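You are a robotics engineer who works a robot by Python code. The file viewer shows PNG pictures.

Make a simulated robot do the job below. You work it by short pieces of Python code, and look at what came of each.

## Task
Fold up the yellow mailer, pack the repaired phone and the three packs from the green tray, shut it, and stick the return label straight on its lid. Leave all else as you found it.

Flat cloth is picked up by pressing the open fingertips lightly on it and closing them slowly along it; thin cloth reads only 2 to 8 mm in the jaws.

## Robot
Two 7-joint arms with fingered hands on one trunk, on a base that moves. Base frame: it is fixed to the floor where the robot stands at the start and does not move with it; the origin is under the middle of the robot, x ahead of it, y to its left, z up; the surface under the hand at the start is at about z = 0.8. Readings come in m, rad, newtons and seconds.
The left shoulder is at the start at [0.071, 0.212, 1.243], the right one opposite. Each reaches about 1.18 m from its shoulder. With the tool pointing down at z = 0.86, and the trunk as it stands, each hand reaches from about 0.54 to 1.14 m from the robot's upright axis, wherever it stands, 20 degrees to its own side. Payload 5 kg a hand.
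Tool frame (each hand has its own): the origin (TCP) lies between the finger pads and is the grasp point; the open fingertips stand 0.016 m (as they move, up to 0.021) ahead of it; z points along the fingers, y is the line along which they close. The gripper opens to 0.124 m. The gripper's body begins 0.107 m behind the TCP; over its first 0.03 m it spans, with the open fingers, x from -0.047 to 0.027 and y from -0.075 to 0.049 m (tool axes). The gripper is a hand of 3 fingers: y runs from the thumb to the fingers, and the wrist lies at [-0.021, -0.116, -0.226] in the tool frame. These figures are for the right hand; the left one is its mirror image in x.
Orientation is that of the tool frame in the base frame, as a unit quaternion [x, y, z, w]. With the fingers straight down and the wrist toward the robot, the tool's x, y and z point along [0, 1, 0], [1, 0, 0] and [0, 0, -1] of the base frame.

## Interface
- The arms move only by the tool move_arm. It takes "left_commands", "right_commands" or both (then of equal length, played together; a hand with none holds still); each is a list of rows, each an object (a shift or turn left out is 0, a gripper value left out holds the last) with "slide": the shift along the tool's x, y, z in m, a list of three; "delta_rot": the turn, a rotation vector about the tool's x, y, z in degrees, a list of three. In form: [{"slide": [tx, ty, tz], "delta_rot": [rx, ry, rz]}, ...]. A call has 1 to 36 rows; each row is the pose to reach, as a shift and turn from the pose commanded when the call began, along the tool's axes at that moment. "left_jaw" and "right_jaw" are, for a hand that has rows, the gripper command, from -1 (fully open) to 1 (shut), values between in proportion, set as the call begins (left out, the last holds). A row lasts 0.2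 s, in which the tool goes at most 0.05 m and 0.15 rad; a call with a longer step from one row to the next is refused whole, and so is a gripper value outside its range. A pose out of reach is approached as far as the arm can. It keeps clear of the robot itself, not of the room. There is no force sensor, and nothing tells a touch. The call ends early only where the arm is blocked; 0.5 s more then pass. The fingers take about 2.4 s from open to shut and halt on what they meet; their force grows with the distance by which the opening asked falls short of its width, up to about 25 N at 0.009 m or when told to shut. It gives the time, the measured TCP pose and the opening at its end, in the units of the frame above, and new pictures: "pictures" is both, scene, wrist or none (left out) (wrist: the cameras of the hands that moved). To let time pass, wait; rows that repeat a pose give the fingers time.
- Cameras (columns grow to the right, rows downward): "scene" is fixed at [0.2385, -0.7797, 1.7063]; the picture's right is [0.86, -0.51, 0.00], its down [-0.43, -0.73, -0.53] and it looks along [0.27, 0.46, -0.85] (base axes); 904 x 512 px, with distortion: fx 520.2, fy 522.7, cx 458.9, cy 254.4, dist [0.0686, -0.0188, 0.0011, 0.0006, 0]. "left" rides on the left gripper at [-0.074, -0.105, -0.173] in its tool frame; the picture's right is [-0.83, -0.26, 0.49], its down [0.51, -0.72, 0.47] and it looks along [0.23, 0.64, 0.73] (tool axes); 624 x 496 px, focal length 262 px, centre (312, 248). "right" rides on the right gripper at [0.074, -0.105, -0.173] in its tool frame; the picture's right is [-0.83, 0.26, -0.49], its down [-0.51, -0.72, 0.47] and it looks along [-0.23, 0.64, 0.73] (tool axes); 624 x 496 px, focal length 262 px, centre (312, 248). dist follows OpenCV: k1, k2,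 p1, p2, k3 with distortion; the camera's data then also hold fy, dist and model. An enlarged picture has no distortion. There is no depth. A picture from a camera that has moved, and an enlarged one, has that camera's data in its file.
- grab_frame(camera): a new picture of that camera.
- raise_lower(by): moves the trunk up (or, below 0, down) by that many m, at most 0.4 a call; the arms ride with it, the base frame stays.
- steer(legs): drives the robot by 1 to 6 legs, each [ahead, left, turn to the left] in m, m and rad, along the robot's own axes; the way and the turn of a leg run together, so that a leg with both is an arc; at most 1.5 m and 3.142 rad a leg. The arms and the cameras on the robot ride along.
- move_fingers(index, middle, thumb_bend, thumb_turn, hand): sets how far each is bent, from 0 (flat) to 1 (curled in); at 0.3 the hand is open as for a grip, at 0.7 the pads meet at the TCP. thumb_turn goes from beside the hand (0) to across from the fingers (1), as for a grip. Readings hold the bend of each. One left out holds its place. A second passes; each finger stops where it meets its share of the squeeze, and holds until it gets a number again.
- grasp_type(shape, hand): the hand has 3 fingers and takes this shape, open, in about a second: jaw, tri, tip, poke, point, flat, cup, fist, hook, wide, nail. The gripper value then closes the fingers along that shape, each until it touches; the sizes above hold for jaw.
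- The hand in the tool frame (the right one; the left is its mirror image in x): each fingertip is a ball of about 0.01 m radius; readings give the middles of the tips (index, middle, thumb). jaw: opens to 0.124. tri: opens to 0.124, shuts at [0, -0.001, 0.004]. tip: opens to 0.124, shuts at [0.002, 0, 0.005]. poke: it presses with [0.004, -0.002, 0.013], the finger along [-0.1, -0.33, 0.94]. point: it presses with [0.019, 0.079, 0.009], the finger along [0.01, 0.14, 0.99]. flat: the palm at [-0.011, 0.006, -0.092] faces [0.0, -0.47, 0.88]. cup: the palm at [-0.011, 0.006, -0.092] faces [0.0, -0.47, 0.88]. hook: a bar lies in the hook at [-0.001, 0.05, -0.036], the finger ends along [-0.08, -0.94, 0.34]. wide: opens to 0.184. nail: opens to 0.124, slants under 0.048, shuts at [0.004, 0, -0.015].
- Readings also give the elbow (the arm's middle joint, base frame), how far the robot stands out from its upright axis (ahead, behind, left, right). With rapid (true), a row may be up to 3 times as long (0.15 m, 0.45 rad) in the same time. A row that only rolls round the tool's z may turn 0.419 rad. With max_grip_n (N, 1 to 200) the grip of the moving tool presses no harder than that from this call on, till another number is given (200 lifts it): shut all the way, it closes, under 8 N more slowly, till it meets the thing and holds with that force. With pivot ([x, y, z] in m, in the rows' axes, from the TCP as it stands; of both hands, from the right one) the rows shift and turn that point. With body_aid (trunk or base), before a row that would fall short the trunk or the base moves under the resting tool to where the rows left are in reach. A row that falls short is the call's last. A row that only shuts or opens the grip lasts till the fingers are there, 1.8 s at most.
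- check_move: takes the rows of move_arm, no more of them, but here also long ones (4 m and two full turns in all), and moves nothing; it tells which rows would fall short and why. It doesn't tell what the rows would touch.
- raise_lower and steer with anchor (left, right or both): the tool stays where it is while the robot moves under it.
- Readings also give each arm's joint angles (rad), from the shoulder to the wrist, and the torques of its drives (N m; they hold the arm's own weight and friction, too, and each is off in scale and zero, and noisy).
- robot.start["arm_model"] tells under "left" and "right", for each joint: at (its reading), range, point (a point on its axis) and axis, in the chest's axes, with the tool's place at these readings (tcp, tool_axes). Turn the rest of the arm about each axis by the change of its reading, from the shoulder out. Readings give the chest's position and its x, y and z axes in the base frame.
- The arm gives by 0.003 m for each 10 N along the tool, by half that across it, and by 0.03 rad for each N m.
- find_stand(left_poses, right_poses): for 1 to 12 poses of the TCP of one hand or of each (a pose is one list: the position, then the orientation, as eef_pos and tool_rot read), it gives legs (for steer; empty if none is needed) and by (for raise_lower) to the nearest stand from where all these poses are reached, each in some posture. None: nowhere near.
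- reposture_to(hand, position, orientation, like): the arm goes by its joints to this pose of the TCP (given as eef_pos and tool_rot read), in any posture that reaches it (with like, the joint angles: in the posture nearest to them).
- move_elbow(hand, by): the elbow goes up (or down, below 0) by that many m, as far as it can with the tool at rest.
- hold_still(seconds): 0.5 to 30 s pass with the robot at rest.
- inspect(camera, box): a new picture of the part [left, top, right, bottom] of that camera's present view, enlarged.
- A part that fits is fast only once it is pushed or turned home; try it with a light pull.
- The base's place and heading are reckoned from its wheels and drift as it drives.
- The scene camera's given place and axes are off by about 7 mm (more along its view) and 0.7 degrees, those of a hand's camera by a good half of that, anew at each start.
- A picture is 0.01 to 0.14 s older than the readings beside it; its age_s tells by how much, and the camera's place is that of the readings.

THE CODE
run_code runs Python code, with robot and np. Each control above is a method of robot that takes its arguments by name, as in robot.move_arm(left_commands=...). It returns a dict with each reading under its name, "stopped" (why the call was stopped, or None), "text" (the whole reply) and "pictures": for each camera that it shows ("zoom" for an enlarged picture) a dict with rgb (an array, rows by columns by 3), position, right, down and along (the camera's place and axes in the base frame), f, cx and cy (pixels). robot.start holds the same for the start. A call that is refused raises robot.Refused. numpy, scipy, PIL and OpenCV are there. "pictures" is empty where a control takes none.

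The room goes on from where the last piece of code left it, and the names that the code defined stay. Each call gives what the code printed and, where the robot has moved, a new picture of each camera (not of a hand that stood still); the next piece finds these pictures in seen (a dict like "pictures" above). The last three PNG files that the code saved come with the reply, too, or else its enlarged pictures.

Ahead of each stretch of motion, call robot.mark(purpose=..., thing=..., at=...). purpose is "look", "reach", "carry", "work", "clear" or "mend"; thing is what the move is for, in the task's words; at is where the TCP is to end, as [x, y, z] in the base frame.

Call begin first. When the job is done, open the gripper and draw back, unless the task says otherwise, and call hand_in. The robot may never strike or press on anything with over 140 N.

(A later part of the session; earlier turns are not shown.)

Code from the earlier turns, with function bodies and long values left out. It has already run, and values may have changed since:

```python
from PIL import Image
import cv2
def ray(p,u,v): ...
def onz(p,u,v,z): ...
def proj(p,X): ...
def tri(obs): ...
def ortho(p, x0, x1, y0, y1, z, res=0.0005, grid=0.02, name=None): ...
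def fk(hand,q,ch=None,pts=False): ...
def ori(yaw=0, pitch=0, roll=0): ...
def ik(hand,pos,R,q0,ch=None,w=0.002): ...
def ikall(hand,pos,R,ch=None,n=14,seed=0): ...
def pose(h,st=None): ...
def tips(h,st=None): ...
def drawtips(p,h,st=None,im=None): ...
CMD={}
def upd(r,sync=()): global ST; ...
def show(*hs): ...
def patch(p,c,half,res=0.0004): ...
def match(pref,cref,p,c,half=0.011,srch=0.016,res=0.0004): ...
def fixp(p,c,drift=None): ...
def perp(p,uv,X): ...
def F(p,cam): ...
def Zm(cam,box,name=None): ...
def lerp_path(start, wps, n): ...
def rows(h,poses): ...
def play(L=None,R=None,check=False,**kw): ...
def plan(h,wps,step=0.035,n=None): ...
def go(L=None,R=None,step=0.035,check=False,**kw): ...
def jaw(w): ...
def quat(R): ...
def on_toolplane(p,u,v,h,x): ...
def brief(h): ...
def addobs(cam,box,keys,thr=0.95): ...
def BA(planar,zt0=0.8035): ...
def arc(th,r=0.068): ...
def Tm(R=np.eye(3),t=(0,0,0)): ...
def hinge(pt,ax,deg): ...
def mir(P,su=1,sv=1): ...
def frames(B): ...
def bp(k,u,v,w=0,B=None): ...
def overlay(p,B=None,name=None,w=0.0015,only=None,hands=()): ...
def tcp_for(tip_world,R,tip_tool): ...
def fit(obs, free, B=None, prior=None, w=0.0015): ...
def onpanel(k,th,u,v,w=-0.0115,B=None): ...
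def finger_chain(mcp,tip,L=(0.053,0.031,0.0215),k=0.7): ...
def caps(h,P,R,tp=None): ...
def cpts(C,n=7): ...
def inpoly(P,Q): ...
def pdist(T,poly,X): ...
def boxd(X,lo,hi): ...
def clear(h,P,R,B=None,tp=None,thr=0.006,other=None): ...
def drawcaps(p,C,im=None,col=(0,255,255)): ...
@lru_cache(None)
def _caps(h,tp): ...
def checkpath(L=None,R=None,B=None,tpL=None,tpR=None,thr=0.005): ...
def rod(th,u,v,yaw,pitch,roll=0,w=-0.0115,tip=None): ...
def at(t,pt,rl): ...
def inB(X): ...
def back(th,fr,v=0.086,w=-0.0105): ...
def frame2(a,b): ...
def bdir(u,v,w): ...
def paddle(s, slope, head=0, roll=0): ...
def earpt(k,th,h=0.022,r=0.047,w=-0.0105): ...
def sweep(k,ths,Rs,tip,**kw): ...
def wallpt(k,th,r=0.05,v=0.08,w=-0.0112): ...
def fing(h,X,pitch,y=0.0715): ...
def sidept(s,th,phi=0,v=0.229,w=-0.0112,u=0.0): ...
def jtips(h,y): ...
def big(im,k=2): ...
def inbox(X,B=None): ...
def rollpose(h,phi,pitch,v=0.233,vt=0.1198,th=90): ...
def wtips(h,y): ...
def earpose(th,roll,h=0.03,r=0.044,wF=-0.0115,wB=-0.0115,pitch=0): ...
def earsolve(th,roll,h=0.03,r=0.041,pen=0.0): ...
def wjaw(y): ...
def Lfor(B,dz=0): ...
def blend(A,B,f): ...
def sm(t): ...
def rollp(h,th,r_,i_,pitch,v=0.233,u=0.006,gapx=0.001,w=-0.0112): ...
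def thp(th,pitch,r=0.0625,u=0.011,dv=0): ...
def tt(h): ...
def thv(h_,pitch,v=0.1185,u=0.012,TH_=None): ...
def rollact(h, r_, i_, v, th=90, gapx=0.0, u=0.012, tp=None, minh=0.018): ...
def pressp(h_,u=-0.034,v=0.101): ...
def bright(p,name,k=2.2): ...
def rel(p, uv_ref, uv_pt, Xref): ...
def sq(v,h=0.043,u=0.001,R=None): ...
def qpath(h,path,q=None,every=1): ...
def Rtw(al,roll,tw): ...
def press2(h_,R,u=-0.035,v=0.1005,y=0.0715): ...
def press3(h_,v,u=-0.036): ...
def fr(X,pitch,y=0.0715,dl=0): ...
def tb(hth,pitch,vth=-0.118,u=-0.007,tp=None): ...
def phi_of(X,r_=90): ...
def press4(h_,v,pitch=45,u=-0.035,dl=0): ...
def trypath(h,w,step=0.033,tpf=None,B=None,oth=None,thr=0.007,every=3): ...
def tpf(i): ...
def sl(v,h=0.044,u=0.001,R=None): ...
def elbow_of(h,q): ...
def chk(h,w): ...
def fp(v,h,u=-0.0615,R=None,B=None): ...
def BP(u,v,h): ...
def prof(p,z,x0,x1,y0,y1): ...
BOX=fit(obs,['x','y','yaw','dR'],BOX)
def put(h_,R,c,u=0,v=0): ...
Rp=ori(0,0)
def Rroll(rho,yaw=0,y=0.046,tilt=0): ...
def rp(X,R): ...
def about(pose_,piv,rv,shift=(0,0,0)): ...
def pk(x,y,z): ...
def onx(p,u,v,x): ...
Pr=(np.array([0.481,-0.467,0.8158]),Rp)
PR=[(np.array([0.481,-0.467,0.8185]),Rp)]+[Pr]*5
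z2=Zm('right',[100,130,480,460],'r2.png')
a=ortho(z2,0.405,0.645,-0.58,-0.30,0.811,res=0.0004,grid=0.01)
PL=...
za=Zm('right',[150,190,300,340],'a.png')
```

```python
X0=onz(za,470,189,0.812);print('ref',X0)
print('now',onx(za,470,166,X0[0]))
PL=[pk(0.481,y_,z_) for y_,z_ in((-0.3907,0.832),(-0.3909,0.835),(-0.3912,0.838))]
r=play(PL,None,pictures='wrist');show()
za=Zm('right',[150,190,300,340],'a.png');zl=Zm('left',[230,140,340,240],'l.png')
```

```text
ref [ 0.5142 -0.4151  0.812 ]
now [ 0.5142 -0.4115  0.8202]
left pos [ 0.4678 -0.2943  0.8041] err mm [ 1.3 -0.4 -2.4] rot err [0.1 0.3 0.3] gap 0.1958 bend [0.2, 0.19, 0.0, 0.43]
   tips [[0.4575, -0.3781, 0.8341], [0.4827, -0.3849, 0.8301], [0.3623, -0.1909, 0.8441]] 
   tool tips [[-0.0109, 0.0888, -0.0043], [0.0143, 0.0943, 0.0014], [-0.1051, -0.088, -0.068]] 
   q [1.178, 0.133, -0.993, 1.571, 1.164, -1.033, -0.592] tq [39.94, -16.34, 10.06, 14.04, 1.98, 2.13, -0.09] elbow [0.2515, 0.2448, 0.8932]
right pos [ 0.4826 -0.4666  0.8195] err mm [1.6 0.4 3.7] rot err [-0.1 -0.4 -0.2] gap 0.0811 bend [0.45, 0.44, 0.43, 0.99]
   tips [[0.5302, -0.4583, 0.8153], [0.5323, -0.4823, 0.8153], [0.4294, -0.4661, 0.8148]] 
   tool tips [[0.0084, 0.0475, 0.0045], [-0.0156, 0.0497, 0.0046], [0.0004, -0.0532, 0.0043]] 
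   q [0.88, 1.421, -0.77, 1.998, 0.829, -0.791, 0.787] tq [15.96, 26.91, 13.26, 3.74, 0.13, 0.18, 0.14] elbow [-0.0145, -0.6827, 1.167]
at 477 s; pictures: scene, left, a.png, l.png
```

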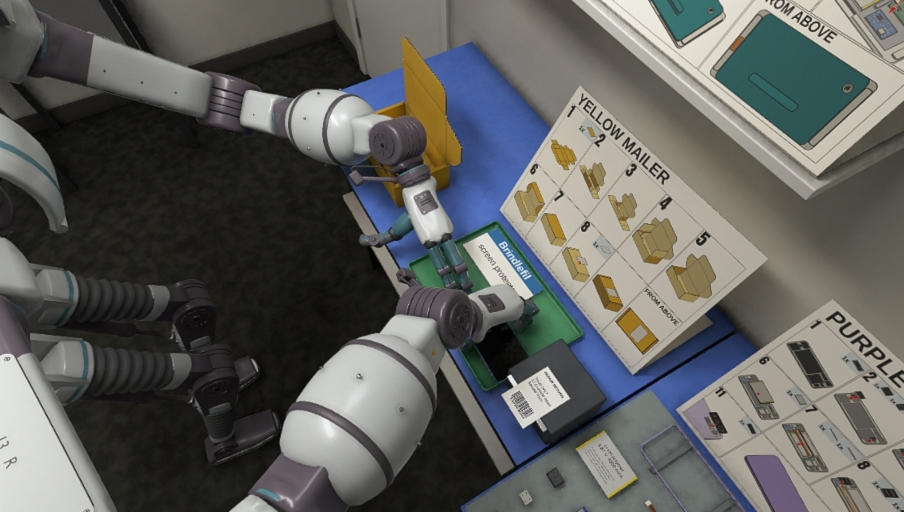

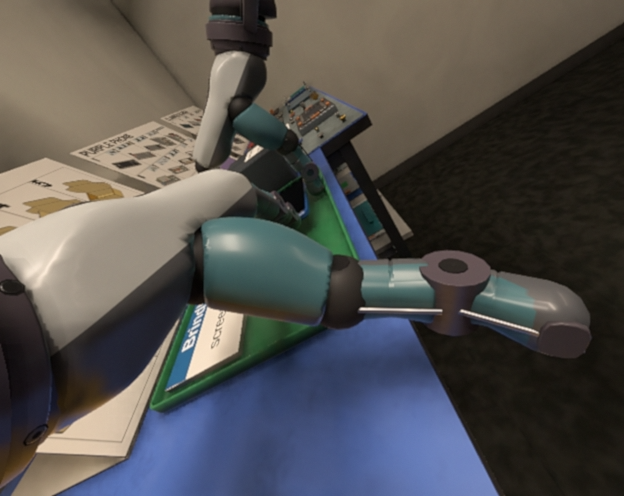

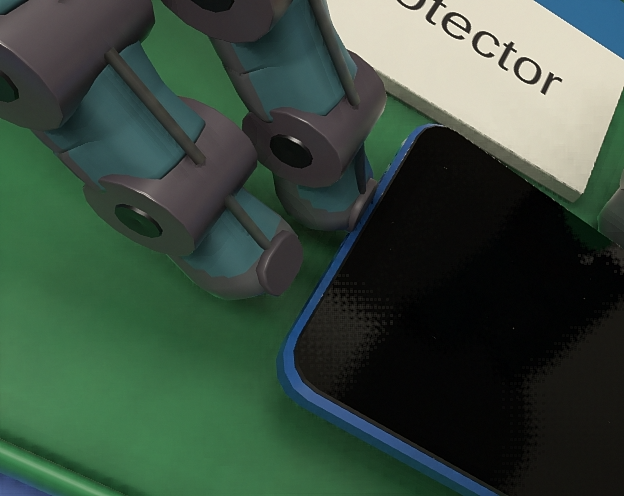

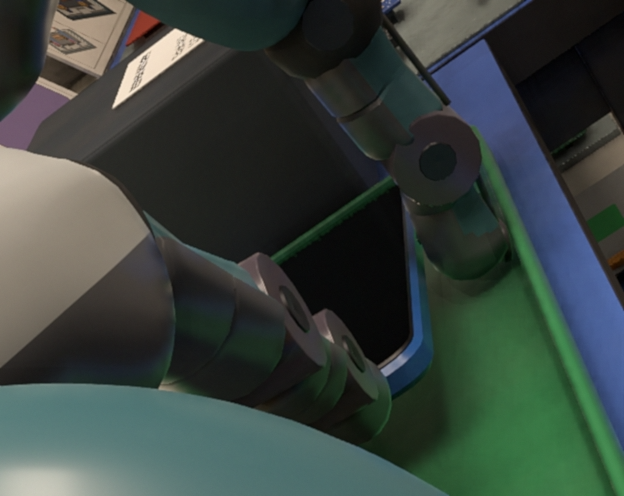

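```python
robot.mark(purpose='reach',thing='repaired phone (grip its sides)',at=[0.481,-0.467,0.82])
Pr=(np.array([0.4805,-0.467,0.8178]),Rp)
r=play(None,[Pr]*6,right_jaw=1,max_grip_n=15,pictures='wrist');show()
za=Zm('right',[150,190,380,420],'a.png');zl=Zm('left',[230,140,340,240],'l.png')
```

```text
left pos [ 0.4666 -0.294   0.8044] err mm [ 0.1 -0.1 -2.1] rot err [-0.   0.   0.1] gap 0.1958 bend [0.2, 0.19, 0.0, 0.43]
   tips [[0.4559, -0.3777, 0.8345], [0.4828, -0.3847, 0.8309], [0.3613, -0.1902, 0.8437]] 
   tool tips [[-0.0109, 0.0888, -0.0043], [0.016, 0.0945, 0.0012], [-0.1051, -0.088, -0.068]] 
   q [1.178, 0.133, -0.991, 1.571, 1.168, -1.033, -0.599] tq [41.27, -16.74, 12.6, 13.74, 1.96, 2.58, -0.17] elbow [0.2515, 0.2448, 0.8932]
right pos [ 0.4806 -0.4674  0.8192] err mm [ 0.1 -0.4  1.4] rot err [0.2 0.  0. ] gap 0.0687 bend [0.49, 0.48, 0.47, 1.0]
   tips [[0.523, -0.4582, 0.8139], [0.5231, -0.4832, 0.8151], [0.4338, -0.4681, 0.8155]] 
   tool tips [[0.0092, 0.0424, 0.0053], [-0.0158, 0.0425, 0.0041], [-0.0007, -0.0468, 0.0037]] 
   q [0.881, 1.422, -0.77, 2.0, 0.84, -0.791, 0.782] tq [17.09, 29.96, 14.65, 4.19, -0.16, 0.11, 0.04] elbow [-0.0143, -0.6821, 1.1655]
at 479 s; pictures: scene, right, a.png, l.png
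```

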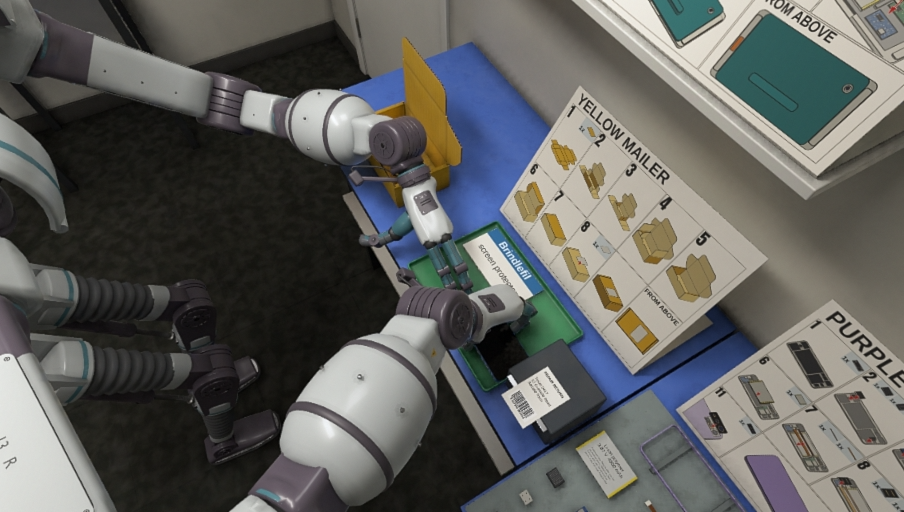

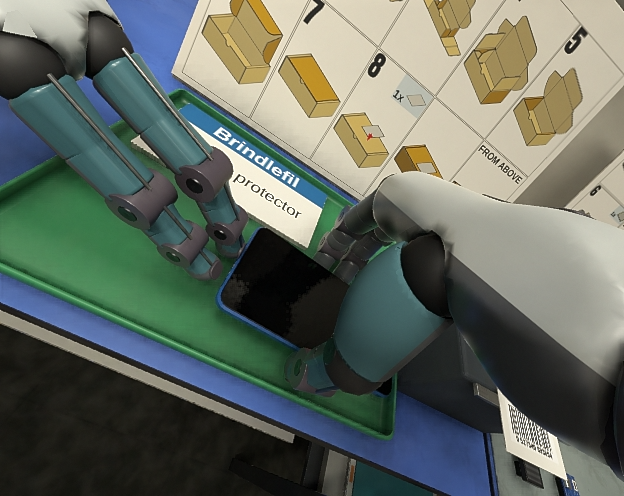

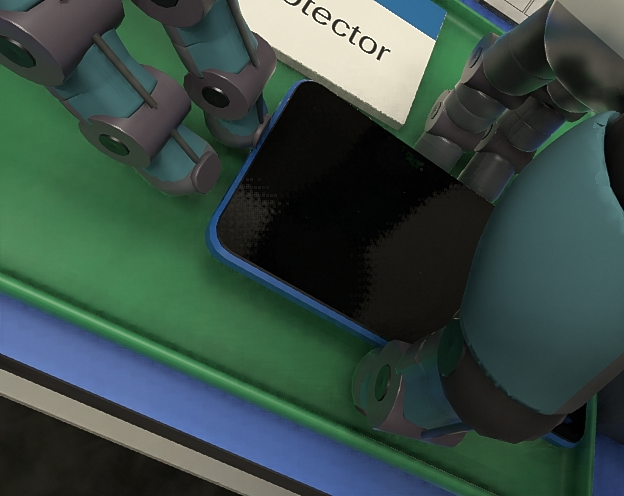

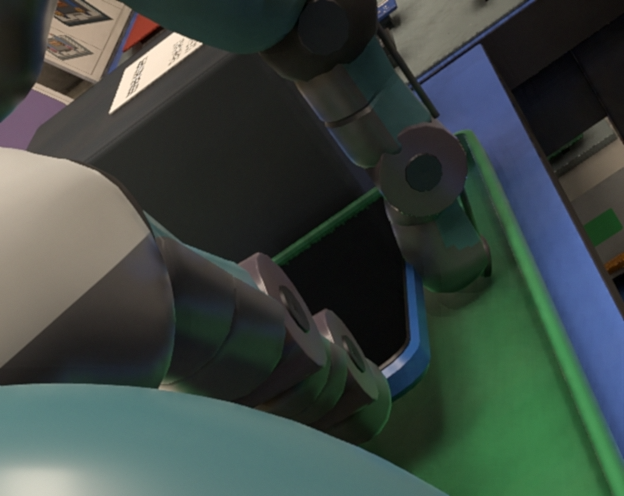

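```python
robot.mark(purpose='carry',thing='repaired phone into the yellow mailer',at=BP(0,0,0.065).tolist())
PL=[pk(0.481,y_,z_) for y_,z_ in((-0.385,0.836),(-0.378,0.835),(-0.368,0.838),(-0.355,0.846),(-0.342,0.856),(-0.335,0.862))]
PR=[Pr,Pr]+[(Pr[0]+[0,dy,dz],Rp) for dy,dz in((0.001,0.004),(0.003,0.009),(0.005,0.014),(0.006,0.019))]
r=play(PL,PR,pictures='both');show()
za=Zm('right',[150,190,380,420],'a.png');zl=Zm('left',[230,120,360,240],'l.png')
```

```text
left pos [ 0.467  -0.2385  0.8307] err mm [ 0.5 -0.8  0.2] rot err [-0.   0.1  0.1] gap 0.196 bend [0.2, 0.16, 0.0, 0.43]
   tips [[0.4563, -0.3222, 0.8608], [0.4819, -0.3353, 0.8635], [0.3618, -0.1346, 0.8702]] 
   tool tips [[-0.0109, 0.0888, -0.0043], [0.0147, 0.1022, -0.003], [-0.1051, -0.088, -0.068]] 
   q [1.175, 0.23, -0.949, 1.681, 1.215, -1.08, -0.583] tq [40.58, -9.84, 12.35, 13.55, 1.67, 1.9, 0.0] elbow [0.2465, 0.2964, 0.8991]
right pos [ 0.4804 -0.4638  0.8361] err mm [-0.1 -2.8 -0.7] rot err [0.1 0.1 0.2] gap 0.0684 bend [0.49, 0.49, 0.47, 1.0]
   tips [[0.5228, -0.4545, 0.8308], [0.5229, -0.4795, 0.8319], [0.4336, -0.4646, 0.8325]] 
   tool tips [[0.0092, 0.0424, 0.0053], [-0.0158, 0.0425, 0.0041], [-0.0007, -0.0468, 0.0037]] 
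   q [0.895, 1.433, -0.756, 2.025, 0.859, -0.82, 0.782] tq [22.61, 31.95, 19.38, 5.05, -0.68, 1.09, 0.28] elbow [-0.0179, -0.6825, 1.1704]
at 481 s; pictures: scene, right, left, a.png, l.png
```

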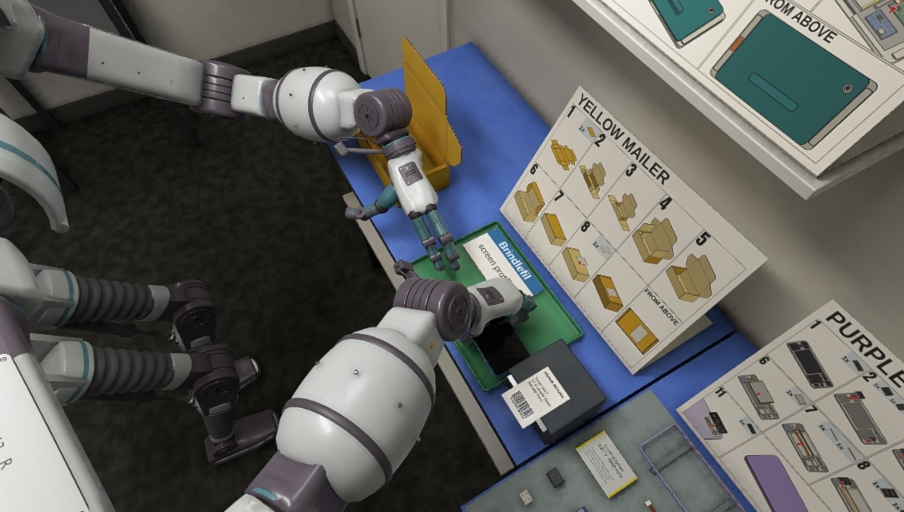

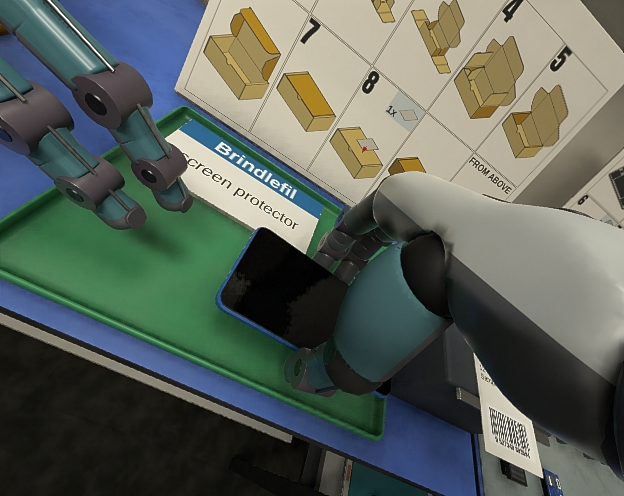

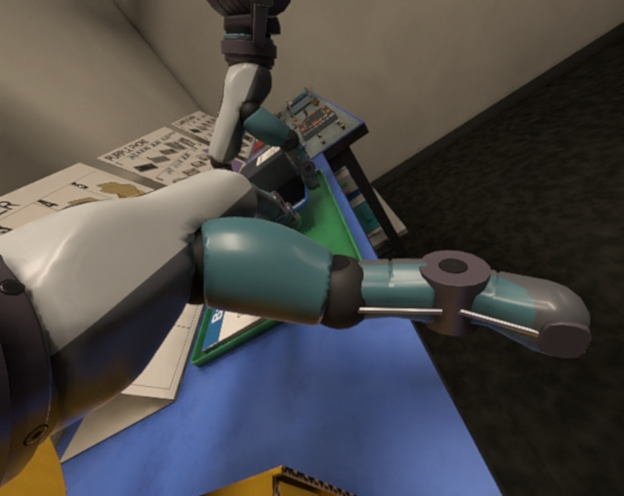

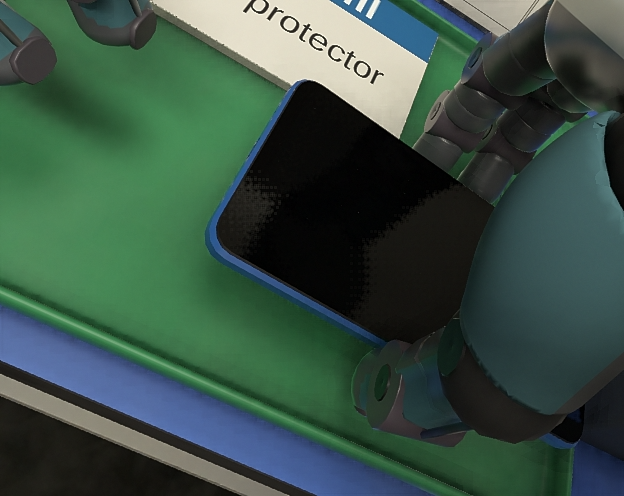

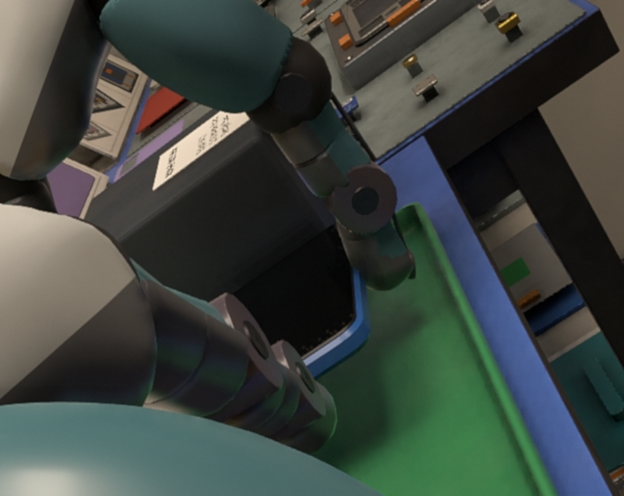

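```python
Y=BOX['yaw']
c_ph=np.array([-0.004,-0.002,0.0067])
Rph=ori(Y,2,-5.9)
wl=[pk(0.475,-0.28,0.905),pk(0.475,-0.08,0.925),pk(0.48,0.10,0.925),pk(0.485,0.165,0.915)]
wr=[(np.array([0.483,-0.44,0.865]),ori(0,0,-2)),(np.array([0.495,-0.30,0.905]),ori(Y,1,-5.9)),(BP(-0.022,-0.13,0.105),Rph),put(0.095,Rph,c_ph,-0.014,-0.03),put(0.086,Rph,c_ph,-0.006,0.0)]
PL=plan('left',wl,n=16);PR=[CMD['right']]*2+plan('right',wr,n=18)
PL=PL+[PL[-1]]*(len(PR)-len(PL))
checkpath(PL,PR,thr=0.012)
qpath('left',PL,every=6);qpath('right',PR,every=6)
r=play(PL,PR,check=True)
```

```text
17 {'R': {'mid1~lid': 10.6, 'mid2~lid': 11.1}}
18 {'R': {'idx1~lid': 8.2, 'idx2~lid': 8.7, 'idx3~lid': 10.6, 'mid1~lid': 6.1, 'mid2~lid': 6.6, 'mid3~lid': 9.3}}
19 {'R': {'th3~F': 10.5, 'idx1~lid': 3.6, 'idx2~lid': 4.1, 'idx3~lid': 6.0, 'mid1~lid': 1.5, 'mid2~lid': 2.0, 'mid3~lid': 4.7}}
0 [ 1.17  0.26 -0.93  1.73  1.23 -1.1  -0.57] 0.0
6 [ 1.12  0.58 -0.75  1.92  1.48 -1.19 -0.68] 0.0
12 [ 0.98  0.89 -0.52  1.87  1.82 -1.28 -1.01] 0.0
18 [ 0.93  0.96 -0.45  1.78  1.91 -1.34 -1.16] 0.0
19 [ 0.93  0.96 -0.45  1.78  1.91 -1.34 -1.16] 0.0
0 [ 0.89  1.43 -0.76  2.03  0.85 -0.83  0.79] 0.0
6 [ 1.03  1.25 -0.74  2.18  0.72 -1.2   0.88] 0.0
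12 [ 1.21  0.84 -0.89  2.23  0.5  -1.64  1.  ] 0.0
18 [ 1.31  0.5  -1.04  2.09  0.35 -1.81  1.07] 0.0
19 [ 1.32  0.47 -1.05  2.06  0.34 -1.8   1.08] 0.0
every row is in reach
left fingertips at the last pose, as now bent (base frame): [[0.46, 0.178, 0.913], [0.486, 0.165, 0.916], [0.366, 0.366, 0.923]]
right fingertips at the last pose, as now bent (base frame): [[0.57, -0.003, 0.889], [0.57, -0.028, 0.893], [0.48, -0.01, 0.888]]
at 481 s; pictures: scene
```

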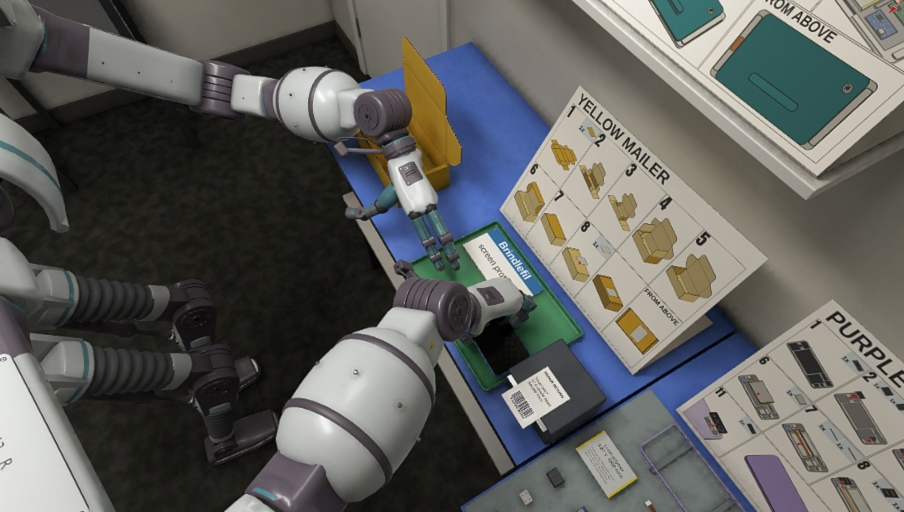

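```python
Rph=ori(Y,2,-4)
wr=[(np.array([0.483,-0.44,0.865]),ori(0,0,-2)),(np.array([0.495,-0.30,0.905]),ori(Y,1,-4)),(BP(-0.022,-0.13,0.105),Rph),put(0.095,Rph,c_ph,-0.015,-0.03),put(0.084,Rph,c_ph,-0.008,-0.002)]
PR=[CMD['right']]*2+plan('right',wr,n=18)
r=play(PL,PR,pictures='both');show()
pl=F(r['pictures']['left'],'left');pr=F(r['pictures']['right'],'right')
print(inbox(tips('right')).round(4))
overlay(pl,name='l.png');overlay(pr,name='r.png')
```

```text
left pos [0.4722 0.2601 0.8849] err mm [ 1.7 -2.2  1.4] rot err [0.1 0.2 0.1] gap 0.196 bend [0.2, 0.16, 0.0, 0.43]
   tips [[0.4615, 0.1764, 0.9149], [0.4875, 0.1627, 0.9167], [0.3671, 0.3639, 0.9248]] 
   tool tips [[-0.0109, 0.0888, -0.0043], [0.015, 0.1025, -0.0021], [-0.1051, -0.088, -0.068]] 
   q [0.942, 0.967, -0.466, 1.778, 1.911, -1.335, -1.15] tq [30.58, 17.67, 16.71, 9.07, 2.31, 1.21, -0.04] elbow [0.0863, 0.596, 1.0047]
right pos [ 0.5249 -0.0137  0.891 ] err mm [ 0.3 -1.4 -1.5] rot err [-0.   0.   0.1] gap 0.0683 bend [0.49, 0.49, 0.47, 1.0]
   tips [[0.5677, -0.0059, 0.8865], [0.5671, -0.0307, 0.8895], [0.4782, -0.0136, 0.8857]] 
   tool tips [[0.0092, 0.0424, 0.0053], [-0.0158, 0.0425, 0.0041], [-0.0007, -0.0468, 0.0037]] 
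   q [1.311, 0.489, -1.049, 2.072, 0.353, -1.773, 1.101] tq [37.28, 0.96, 16.38, 10.56, -1.31, 0.63, 0.32] elbow [0.2626, -0.4125, 0.9653]
[[ 0.0366  0.01    0.0845]
 [ 0.0367 -0.0148  0.0875]
 [-0.0526 -0.      0.0837]]
at 485 s; pictures: scene, right, left, l.png, r.png
```

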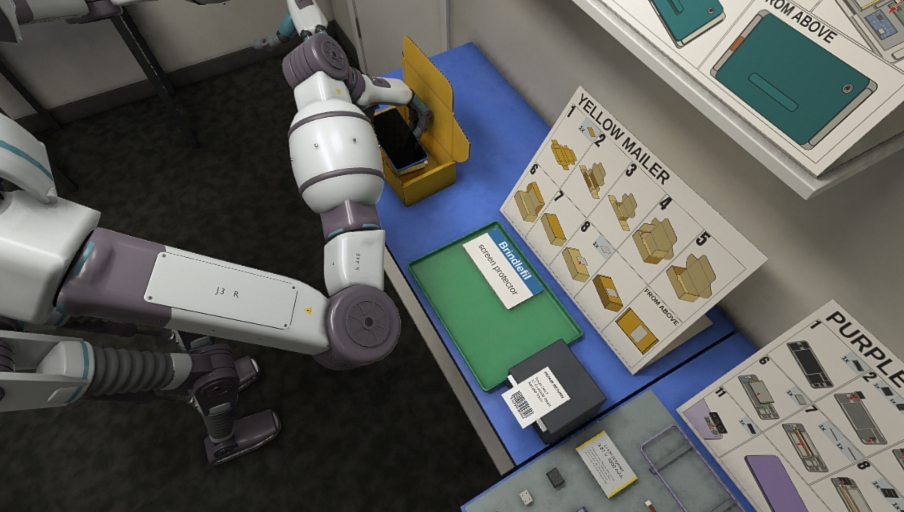

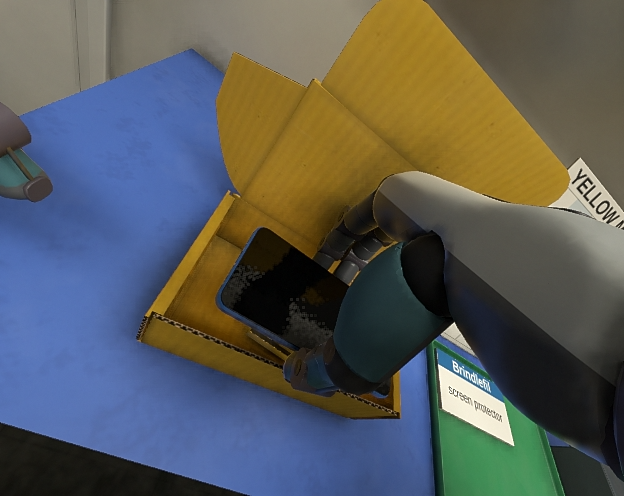

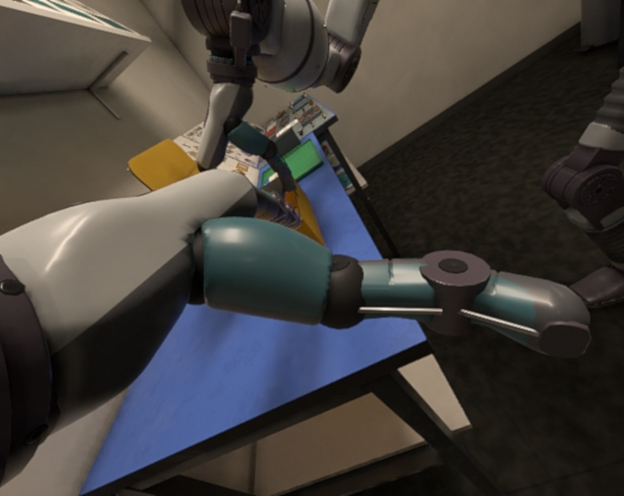

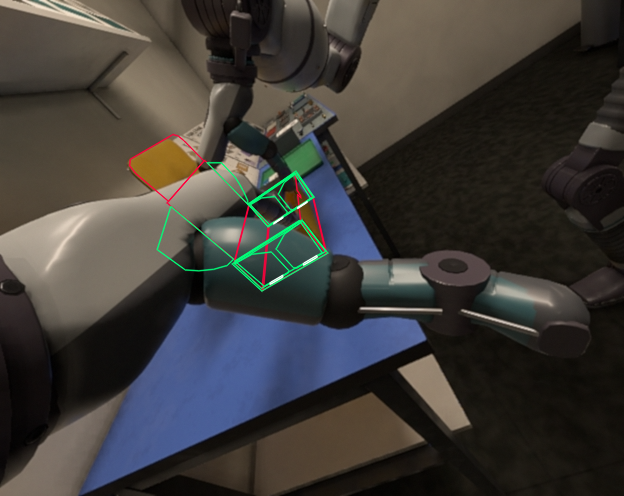

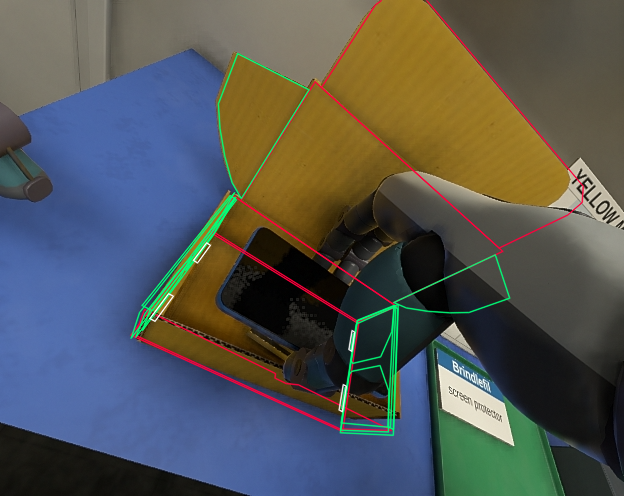

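```python
zr=Zm('right',[120,170,420,430],'r.png');zs=Zm('scene',[360,25,490,215],'s.png');zl=Zm('left',[240,120,340,260],'l.png')
```

```text
at 485 s; pictures: r.png, s.png, l.png
```

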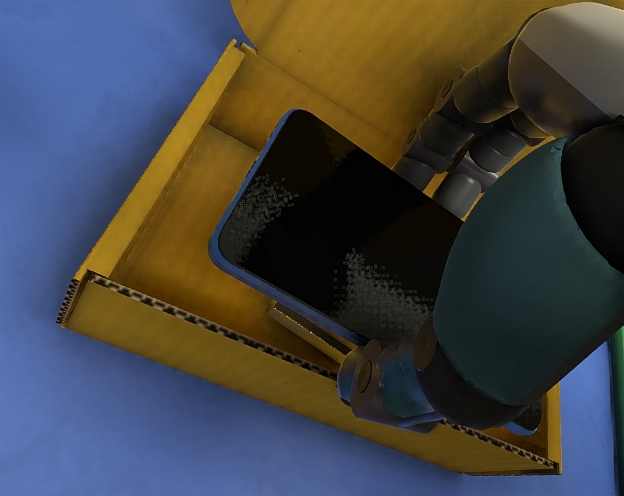

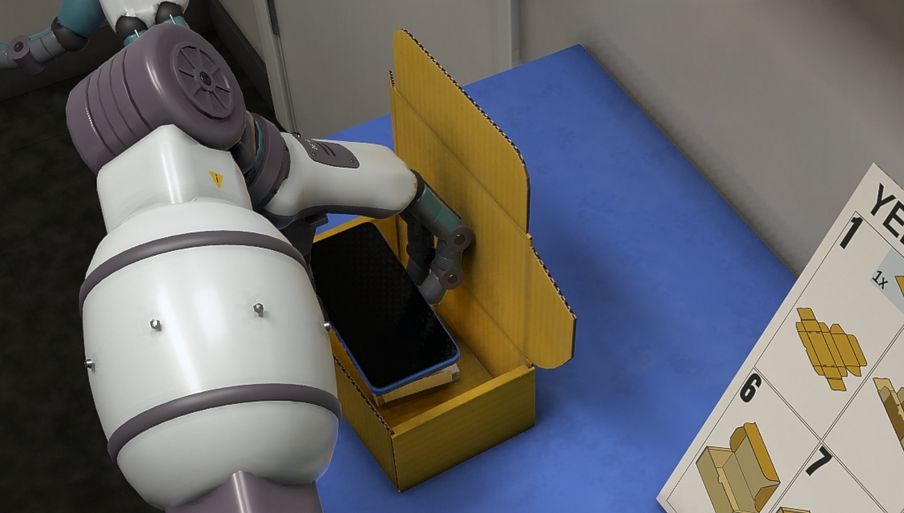

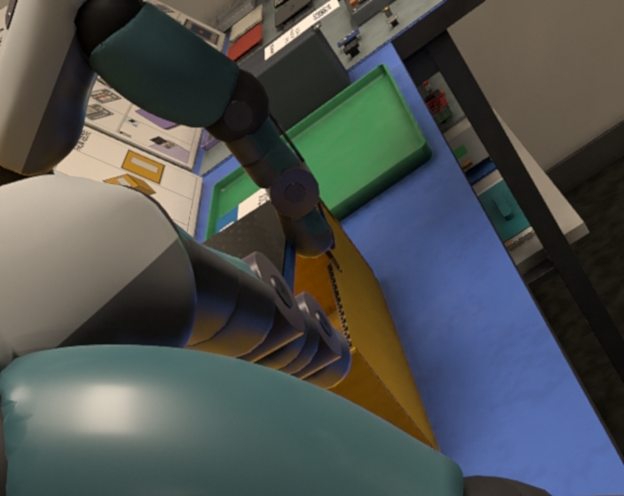

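```python
o=-0.0015
obs=[(zr,'oL',0.063,0.1775,233,39,o),(zr,'oL',-0.063,0.1775,74,279,o),(zr,'oL',-0.063,0.1065,57,322,o),(zr,'oR',-0.063,-0.1775,562,474,o),(zr,'oR',-0.063,-0.1065,461,474,o),
(zs,'oR',-0.063,-0.1065,400,491,o),(zs,'oR',0.063,-0.1065,536,424,o),(zs,'oR',-0.063,-0.1775,392,437,o),(zs,'oR',0.063,-0.1775,535,367,o),(zs,'dR',0.2215,-0.156,575,316,0),(zs,'lid',0.2485,-0.0975,530,234,0),(pr,'lid',0.2485,0.0975,314,79,0),(pr,'dL',0.2215,0.156,232,53,0)]
BOX=fit(obs,['x','y','yaw','lid','dL','dR'],BOX);Y=BOX['yaw']
print(inbox(tips('right')).round(4))
P,R=pose('right')
def ontool(p,u,v,x,h='right'):
    P,R=pose(h);o,d=ray(p,u,v);o=R.T@(o-P);d=R.T@d;return (o+d*(x-o[0])/d[0]).round(4)
print('mid PIP',ontool(zs,461,239,-0.0273),'DIP',ontool(zs,451,279,-0.0273),'MCP',ontool(zs,417,190,-0.016))
print('idx PIP',ontool(zr,449,88,0.0207),'DIP',ontool(zr,411,137,0.0207))
print('thumb IP',ontool(zr,365,375,0.012))
for n,a,b,r_ in _caps('right',tuple(np.round(np.ravel(tt('right')),4))):
    if n[:3] in('mid','th2','th3'): print(n,a.round(4),b.round(4))
```

```text
{'x': 0.5382, 'y': -0.0174, 'yaw': 2.6973, 'lid': -3.3679, 'dL': -24.3198, 'dR': -0.9633} res mm [1.7 0.6 1.7 1.5 0.9 2.  1.3 1.1 1.1 1.5 3.5 1.4 1.7]
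[[ 0.03    0.0101  0.0845]
 [ 0.0283 -0.0147  0.0875]
 [-0.0597  0.0066  0.0837]]
mid PIP [-0.0273  0.0691 -0.0442] DIP [-0.0273  0.0562 -0.0111] MCP [-0.016   0.0452 -0.0925]
idx PIP [ 0.0207  0.0565 -0.0411] DIP [ 0.0207  0.0452 -0.0154]
thumb IP [ 0.012  -0.0563 -0.0215]
mid1 [-0.016  0.039 -0.096] [-0.0159  0.0564 -0.0459]
mid2 [-0.0159  0.0564 -0.0459] [-0.0158  0.0522 -0.0152]
mid3 [-0.0158  0.0522 -0.0152] [-0.0158  0.0425  0.0041]
th2 [-0.0003 -0.0517 -0.0629] [-0.0006 -0.0549 -0.022 ]
th3 [-0.0006 -0.0549 -0.022 ] [-0.0007 -0.0468  0.0037]
at 485 s; pictures: none, as the robot has not moved
```

```python
RK=ori(Y-90,20);fm=tt('left')[1].copy()
def pl_(u,v,h_): return (tcp_for(BP(u,v,h_),RK,fm),RK)
PL=plan('left',[pl_(0.008,0.125,0.10),pl_(0.008,0.1055,0.085)],step=0.025)
checkpath(PL,None,thr=0.008)
robot.mark(purpose='reach',thing='yellow mailer (hold it down by its left wall)',at=pl_(0.008,0.1055,0.075)[0].tolist())
r=play(PL,None,pictures='wrist');show('left');print(inbox(tips('left')).round(4))
zr=Zm('right',[90,150,300,370],'r.png');overlay(zr,name='r.png',hands=('left',),only=['oL','rL','iL','F','B'])
```

```text
4 {'L': {'idx3~oL': 5.9, 'mid3~oL': 4.3, 'idx3~rL': 5.9, 'mid3~rL': 4.2, 'mid3~iL': 4.8}}
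left pos [0.522  0.1815 0.85  ] err mm [ 0.3 -1.7  0. ] rot err [-0.1  0.1 -0. ] gap 0.196 bend [0.2, 0.16, 0.0, 0.43]
   tips [[0.515, 0.0991, 0.8845], [0.5415, 0.0867, 0.8871], [0.4122, 0.2825, 0.8839]] 
   tool tips [[-0.0109, 0.0888, -0.0043], [0.015, 0.1025, -0.0021], [-0.1051, -0.088, -0.068]] 
   q [1.004, 0.792, -0.539, 1.681, 1.805, -1.267, -1.114] tq [34.32, 11.34, 15.14, 10.65, 2.29, 1.01, -0.13] elbow [0.1333, 0.5411, 0.9572]
[[-0.0177  0.1175  0.0825]
 [ 0.0082  0.1038  0.0851]
 [-0.1117  0.3055  0.0819]]
at 487 s; pictures: scene, left, r.png
```

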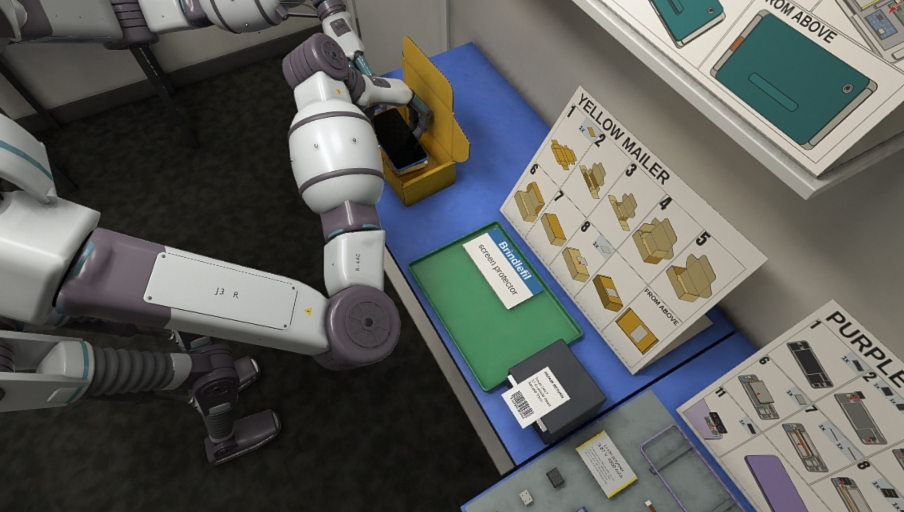

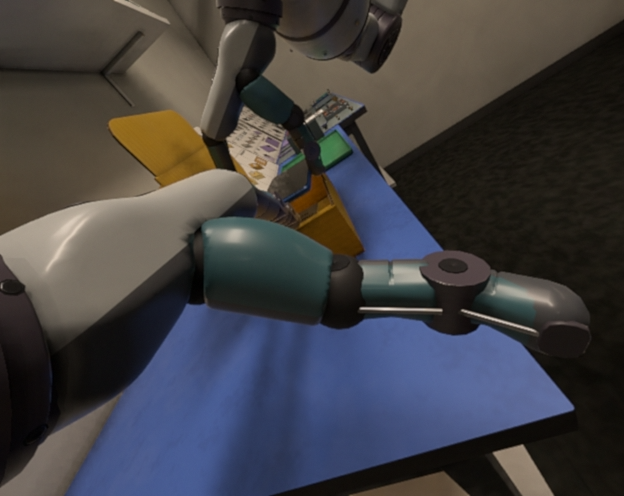

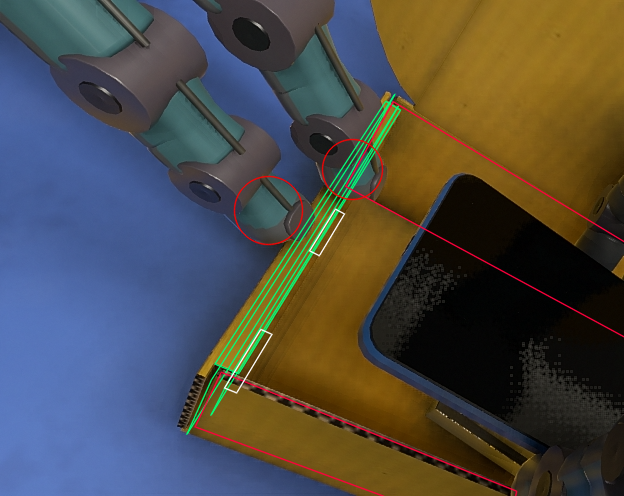

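```python
zr=Zm('right',[90,150,420,430])
def boxortho(p,u0,u1,v0,v1,h_,res=0.00025,name=None,pts=(),B=None):
    us=np.arange(u1,u0,-res);vs=np.arange(v1,v0,-res);U,V=np.meshgrid(us,vs,indexing='ij');T=frames(B or BOX)['base']
    X=np.stack([U.ravel(),V.ravel(),np.full(U.size,h_)],1)@T[:3,:3].T+T[:3,3]
    uv=proj(p,X).astype(np.float32).reshape(len(us),len(vs),2)
    im=cv2.remap(np.ascontiguousarray(p['rgb']),uv[...,0],uv[...,1],cv2.INTER_CUBIC);im=np.clip(im*1.5,0,255).astype(np.uint8);ov=im.copy()
    for u in np.arange(np.ceil(u0/0.01)*0.01,u1,0.01):
        r_=int(round((u1-u)/res));cv2.line(ov,(0,r_),(im.shape[1],r_),(255,255,255),1);cv2.putText(im,'%d'%round(u*1000),(0,r_+4),0,0.38,(255,0,0),1);cv2.putText(ov,'%d'%round(u*1000),(0,r_+4),0,0.38,(255,0,0),1)
    for v in np.arange(np.ceil(v0/0.01)*0.01,v1,0.01):
        c=int(round((v1-v)/res));cv2.line(ov,(c,0),(c,im.shape[0]),(255,255,255),1);cv2.putText(im,'%d'%round(v*1000),(c-10,10),0,0.35,(255,0,0),1);cv2.putText(ov,'%d'%round(v*1000),(c-10,10),0,0.35,(255,0,0),1)
    im=cv2.addWeighted(im,0.78,ov,0.22,0)
    for q in pts: cv2.circle(im,(int((v1-q[1])/res),int((u1-q[0])/res)),3,(255,0,255),-1)
    if name: Image.fromarray(im).save(name)
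    return im
_=boxortho(zr,-0.085,0.085,-0.125,0.135,0.0695,0.0003,'o.png',list(inbox(tips('left'))[:2])+list(inbox(tips('right'))))
```

```text
at 487 s; pictures: o.png
```

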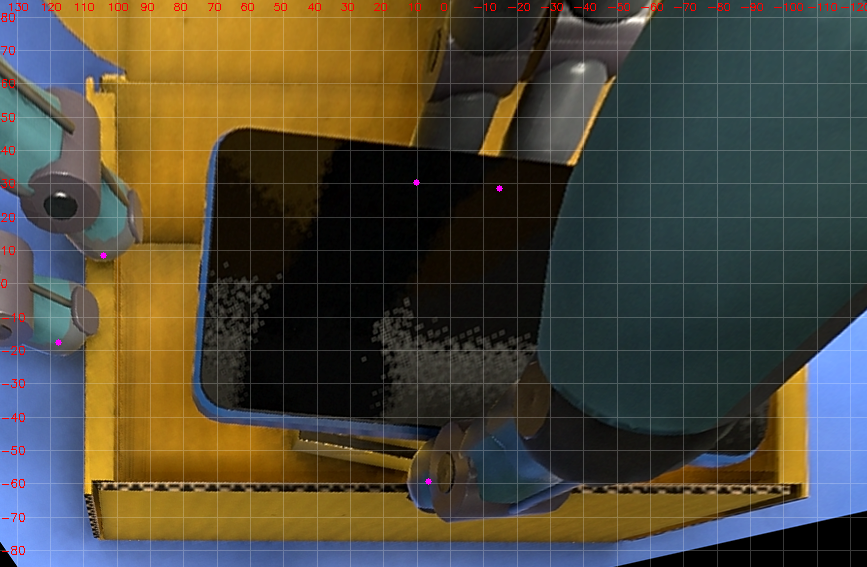

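```python
Rph=ori(Y,1.5,-4)
PL=[pl_(0.008,0.1065,0.079),pl_(0.008,0.1068,0.0745)]
def tipsat(u,v,h_,R): return (tcp_for(BP(u,v,h_),R,[0,-0.002,0.0045]),R)
PR=[CMD['right']]*2+plan('right',[tipsat(-0.003,0.0,0.081,Rph),tipsat(-0.001,0.0,0.073,Rph),tipsat(-0.001,0.0,0.0645,Rph)],n=6)
robot.mark(purpose='carry',thing='repaired phone into the yellow mailer',at=PR[-1][0].tolist())
r=play(PL,PR,pictures='both');show();print(inbox(tips('left')).round(4));print(inbox(tips('right')).round(4))
zr=Zm('right',[90,150,420,430]);_=boxortho(zr,-0.085,0.085,-0.125,0.135,0.0695,0.0003,'o.png',list(inbox(tips('left'))[:2])+list(inbox(tips('right'))))
zs=Zm('scene',[380,90,470,190],'s.png');zl=Zm('left',[250,120,360,240],'l.png')
```

```text
left pos [0.5216 0.1827 0.8396] err mm [-0.  -1.8  0.1] rot err [-0.5  0.   0.1] gap 0.196 bend [0.2, 0.16, 0.0, 0.43]
   tips [[0.5147, 0.1006, 0.8747], [0.5413, 0.0889, 0.8785], [0.4115, 0.2837, 0.8725]] 
   tool tips [[-0.0109, 0.0888, -0.0043], [0.0151, 0.1023, -0.0033], [-0.1051, -0.088, -0.068]] 
   q [0.995, 0.794, -0.548, 1.667, 1.817, -1.251, -1.14] tq [33.33, 12.09, 13.14, 9.19, 1.59, 0.4, -0.18] elbow [0.1267, 0.5378, 0.9587]
right pos [ 0.5408 -0.0188  0.8737] err mm [ 1.8 -1.8  2.7] rot err [ 0.2 -0.3 -0.1] gap 0.068 bend [0.49, 0.48, 0.47, 1.0]
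   tips [[0.5834, -0.0094, 0.8692], [0.5858, -0.0314, 0.8714], [0.4939, -0.023, 0.8682]] 
   tool tips [[0.0077, 0.0428, 0.0053], [-0.0145, 0.0443, 0.0047], [-0.0017, -0.0472, 0.0042]] 
   q [1.295, 0.513, -1.047, 2.032, 0.372, -1.663, 1.028] tq [34.82, 1.39, 14.75, 9.31, -0.53, 0.7, 0.47] elbow [0.2544, -0.4203, 0.9661]
[[-0.0179  0.119   0.0727]
 [ 0.0081  0.106   0.0765]
 [-0.1124  0.3067  0.0705]]
[[ 0.0455  0.0058  0.0672]
 [ 0.047  -0.0163  0.0694]
 [-0.0445 -0.0036  0.0662]]
at 489 s; pictures: scene, right, left, o.png, s.png, l.png
```

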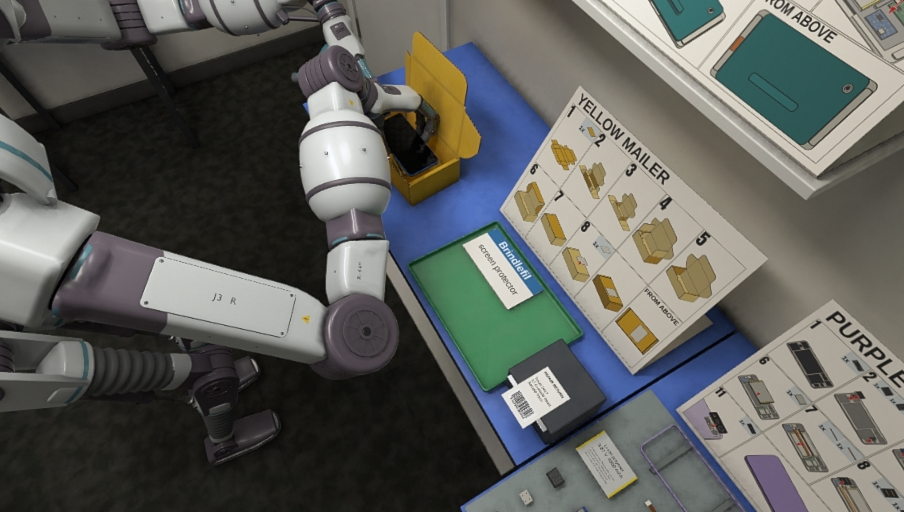

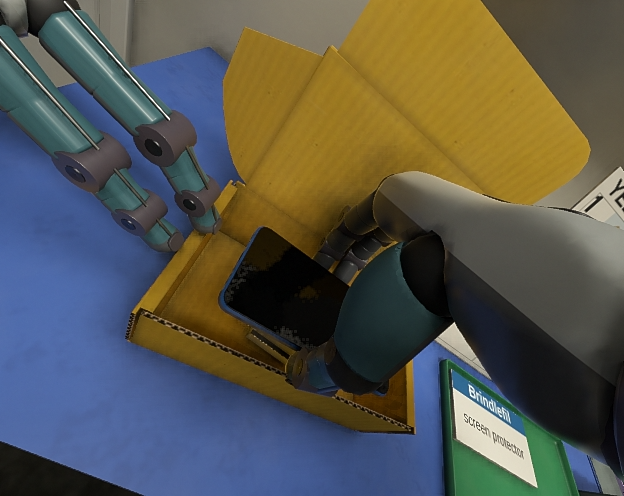

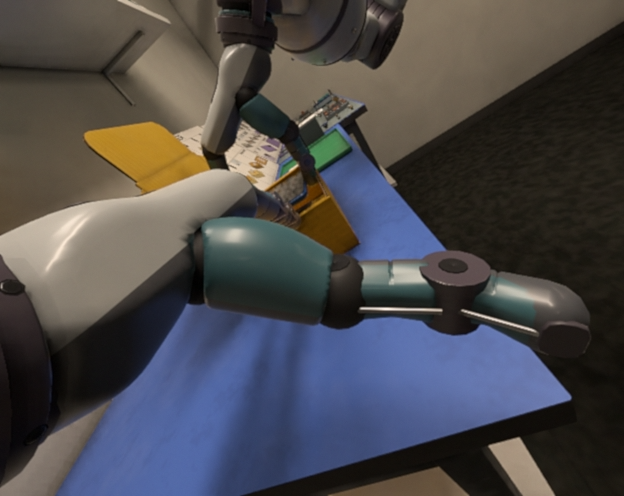

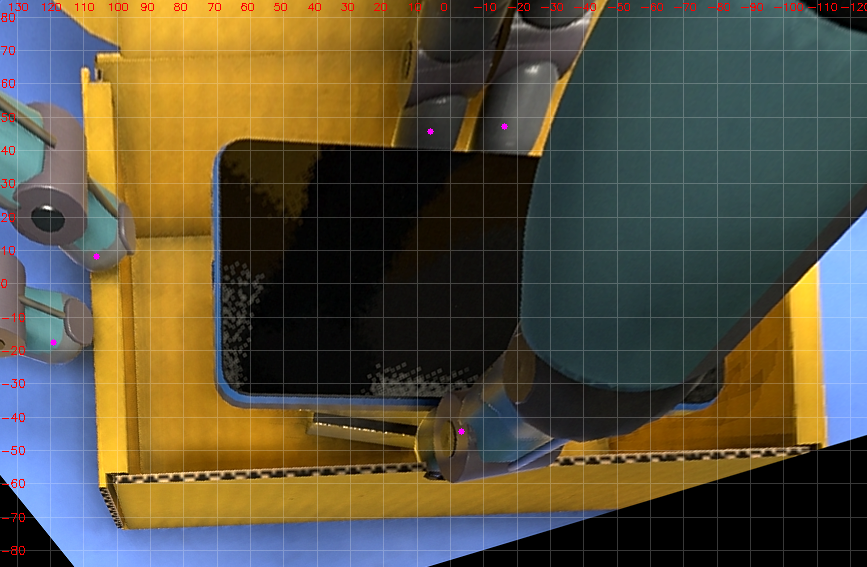

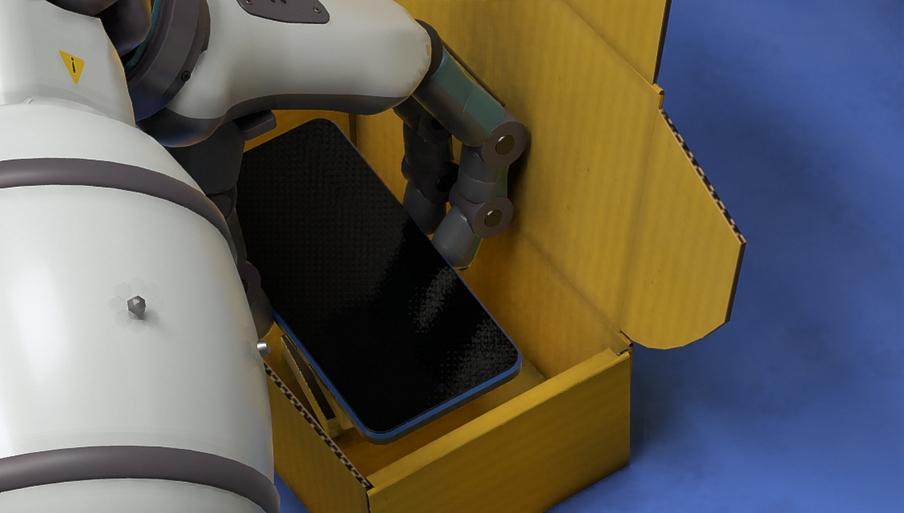

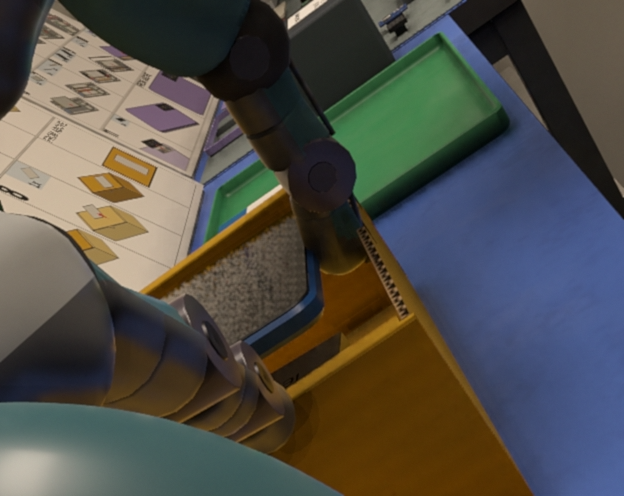

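```python
c=CMD['right'];c=(c[0]+[0,0.002,0.0005],c[1])
r=play(None,[c]*6,max_grip_n=1,pictures='both');show('right');print(inbox(tips('right')).round(4))
zs=Zm('scene',[380,90,470,190],'s.png')
```

```text
right pos [ 0.5389 -0.0172  0.8711] err mm [-0.1 -2.2 -0.4] rot err [ 0.2 -0.3 -0.1] gap 0.0703 bend [0.48, 0.47, 0.47, 1.0]
   tips [[0.5824, -0.0072, 0.8672], [0.5847, -0.031, 0.8685], [0.4906, -0.0209, 0.8664]] 
   tool tips [[0.0082, 0.0438, 0.0047], [-0.0157, 0.045, 0.0051], [-0.0012, -0.0485, 0.0033]] 
   q [1.295, 0.51, -1.049, 2.03, 0.368, -1.665, 1.031] tq [35.41, 0.57, 14.4, 9.85, -0.72, 0.91, 0.37] elbow [0.2564, -0.4186, 0.9622]
[[ 0.0447  0.008   0.0652]
 [ 0.0459 -0.0158  0.0665]
 [-0.0476 -0.0013  0.0644]]
at 491 s; pictures: scene, s.png
```

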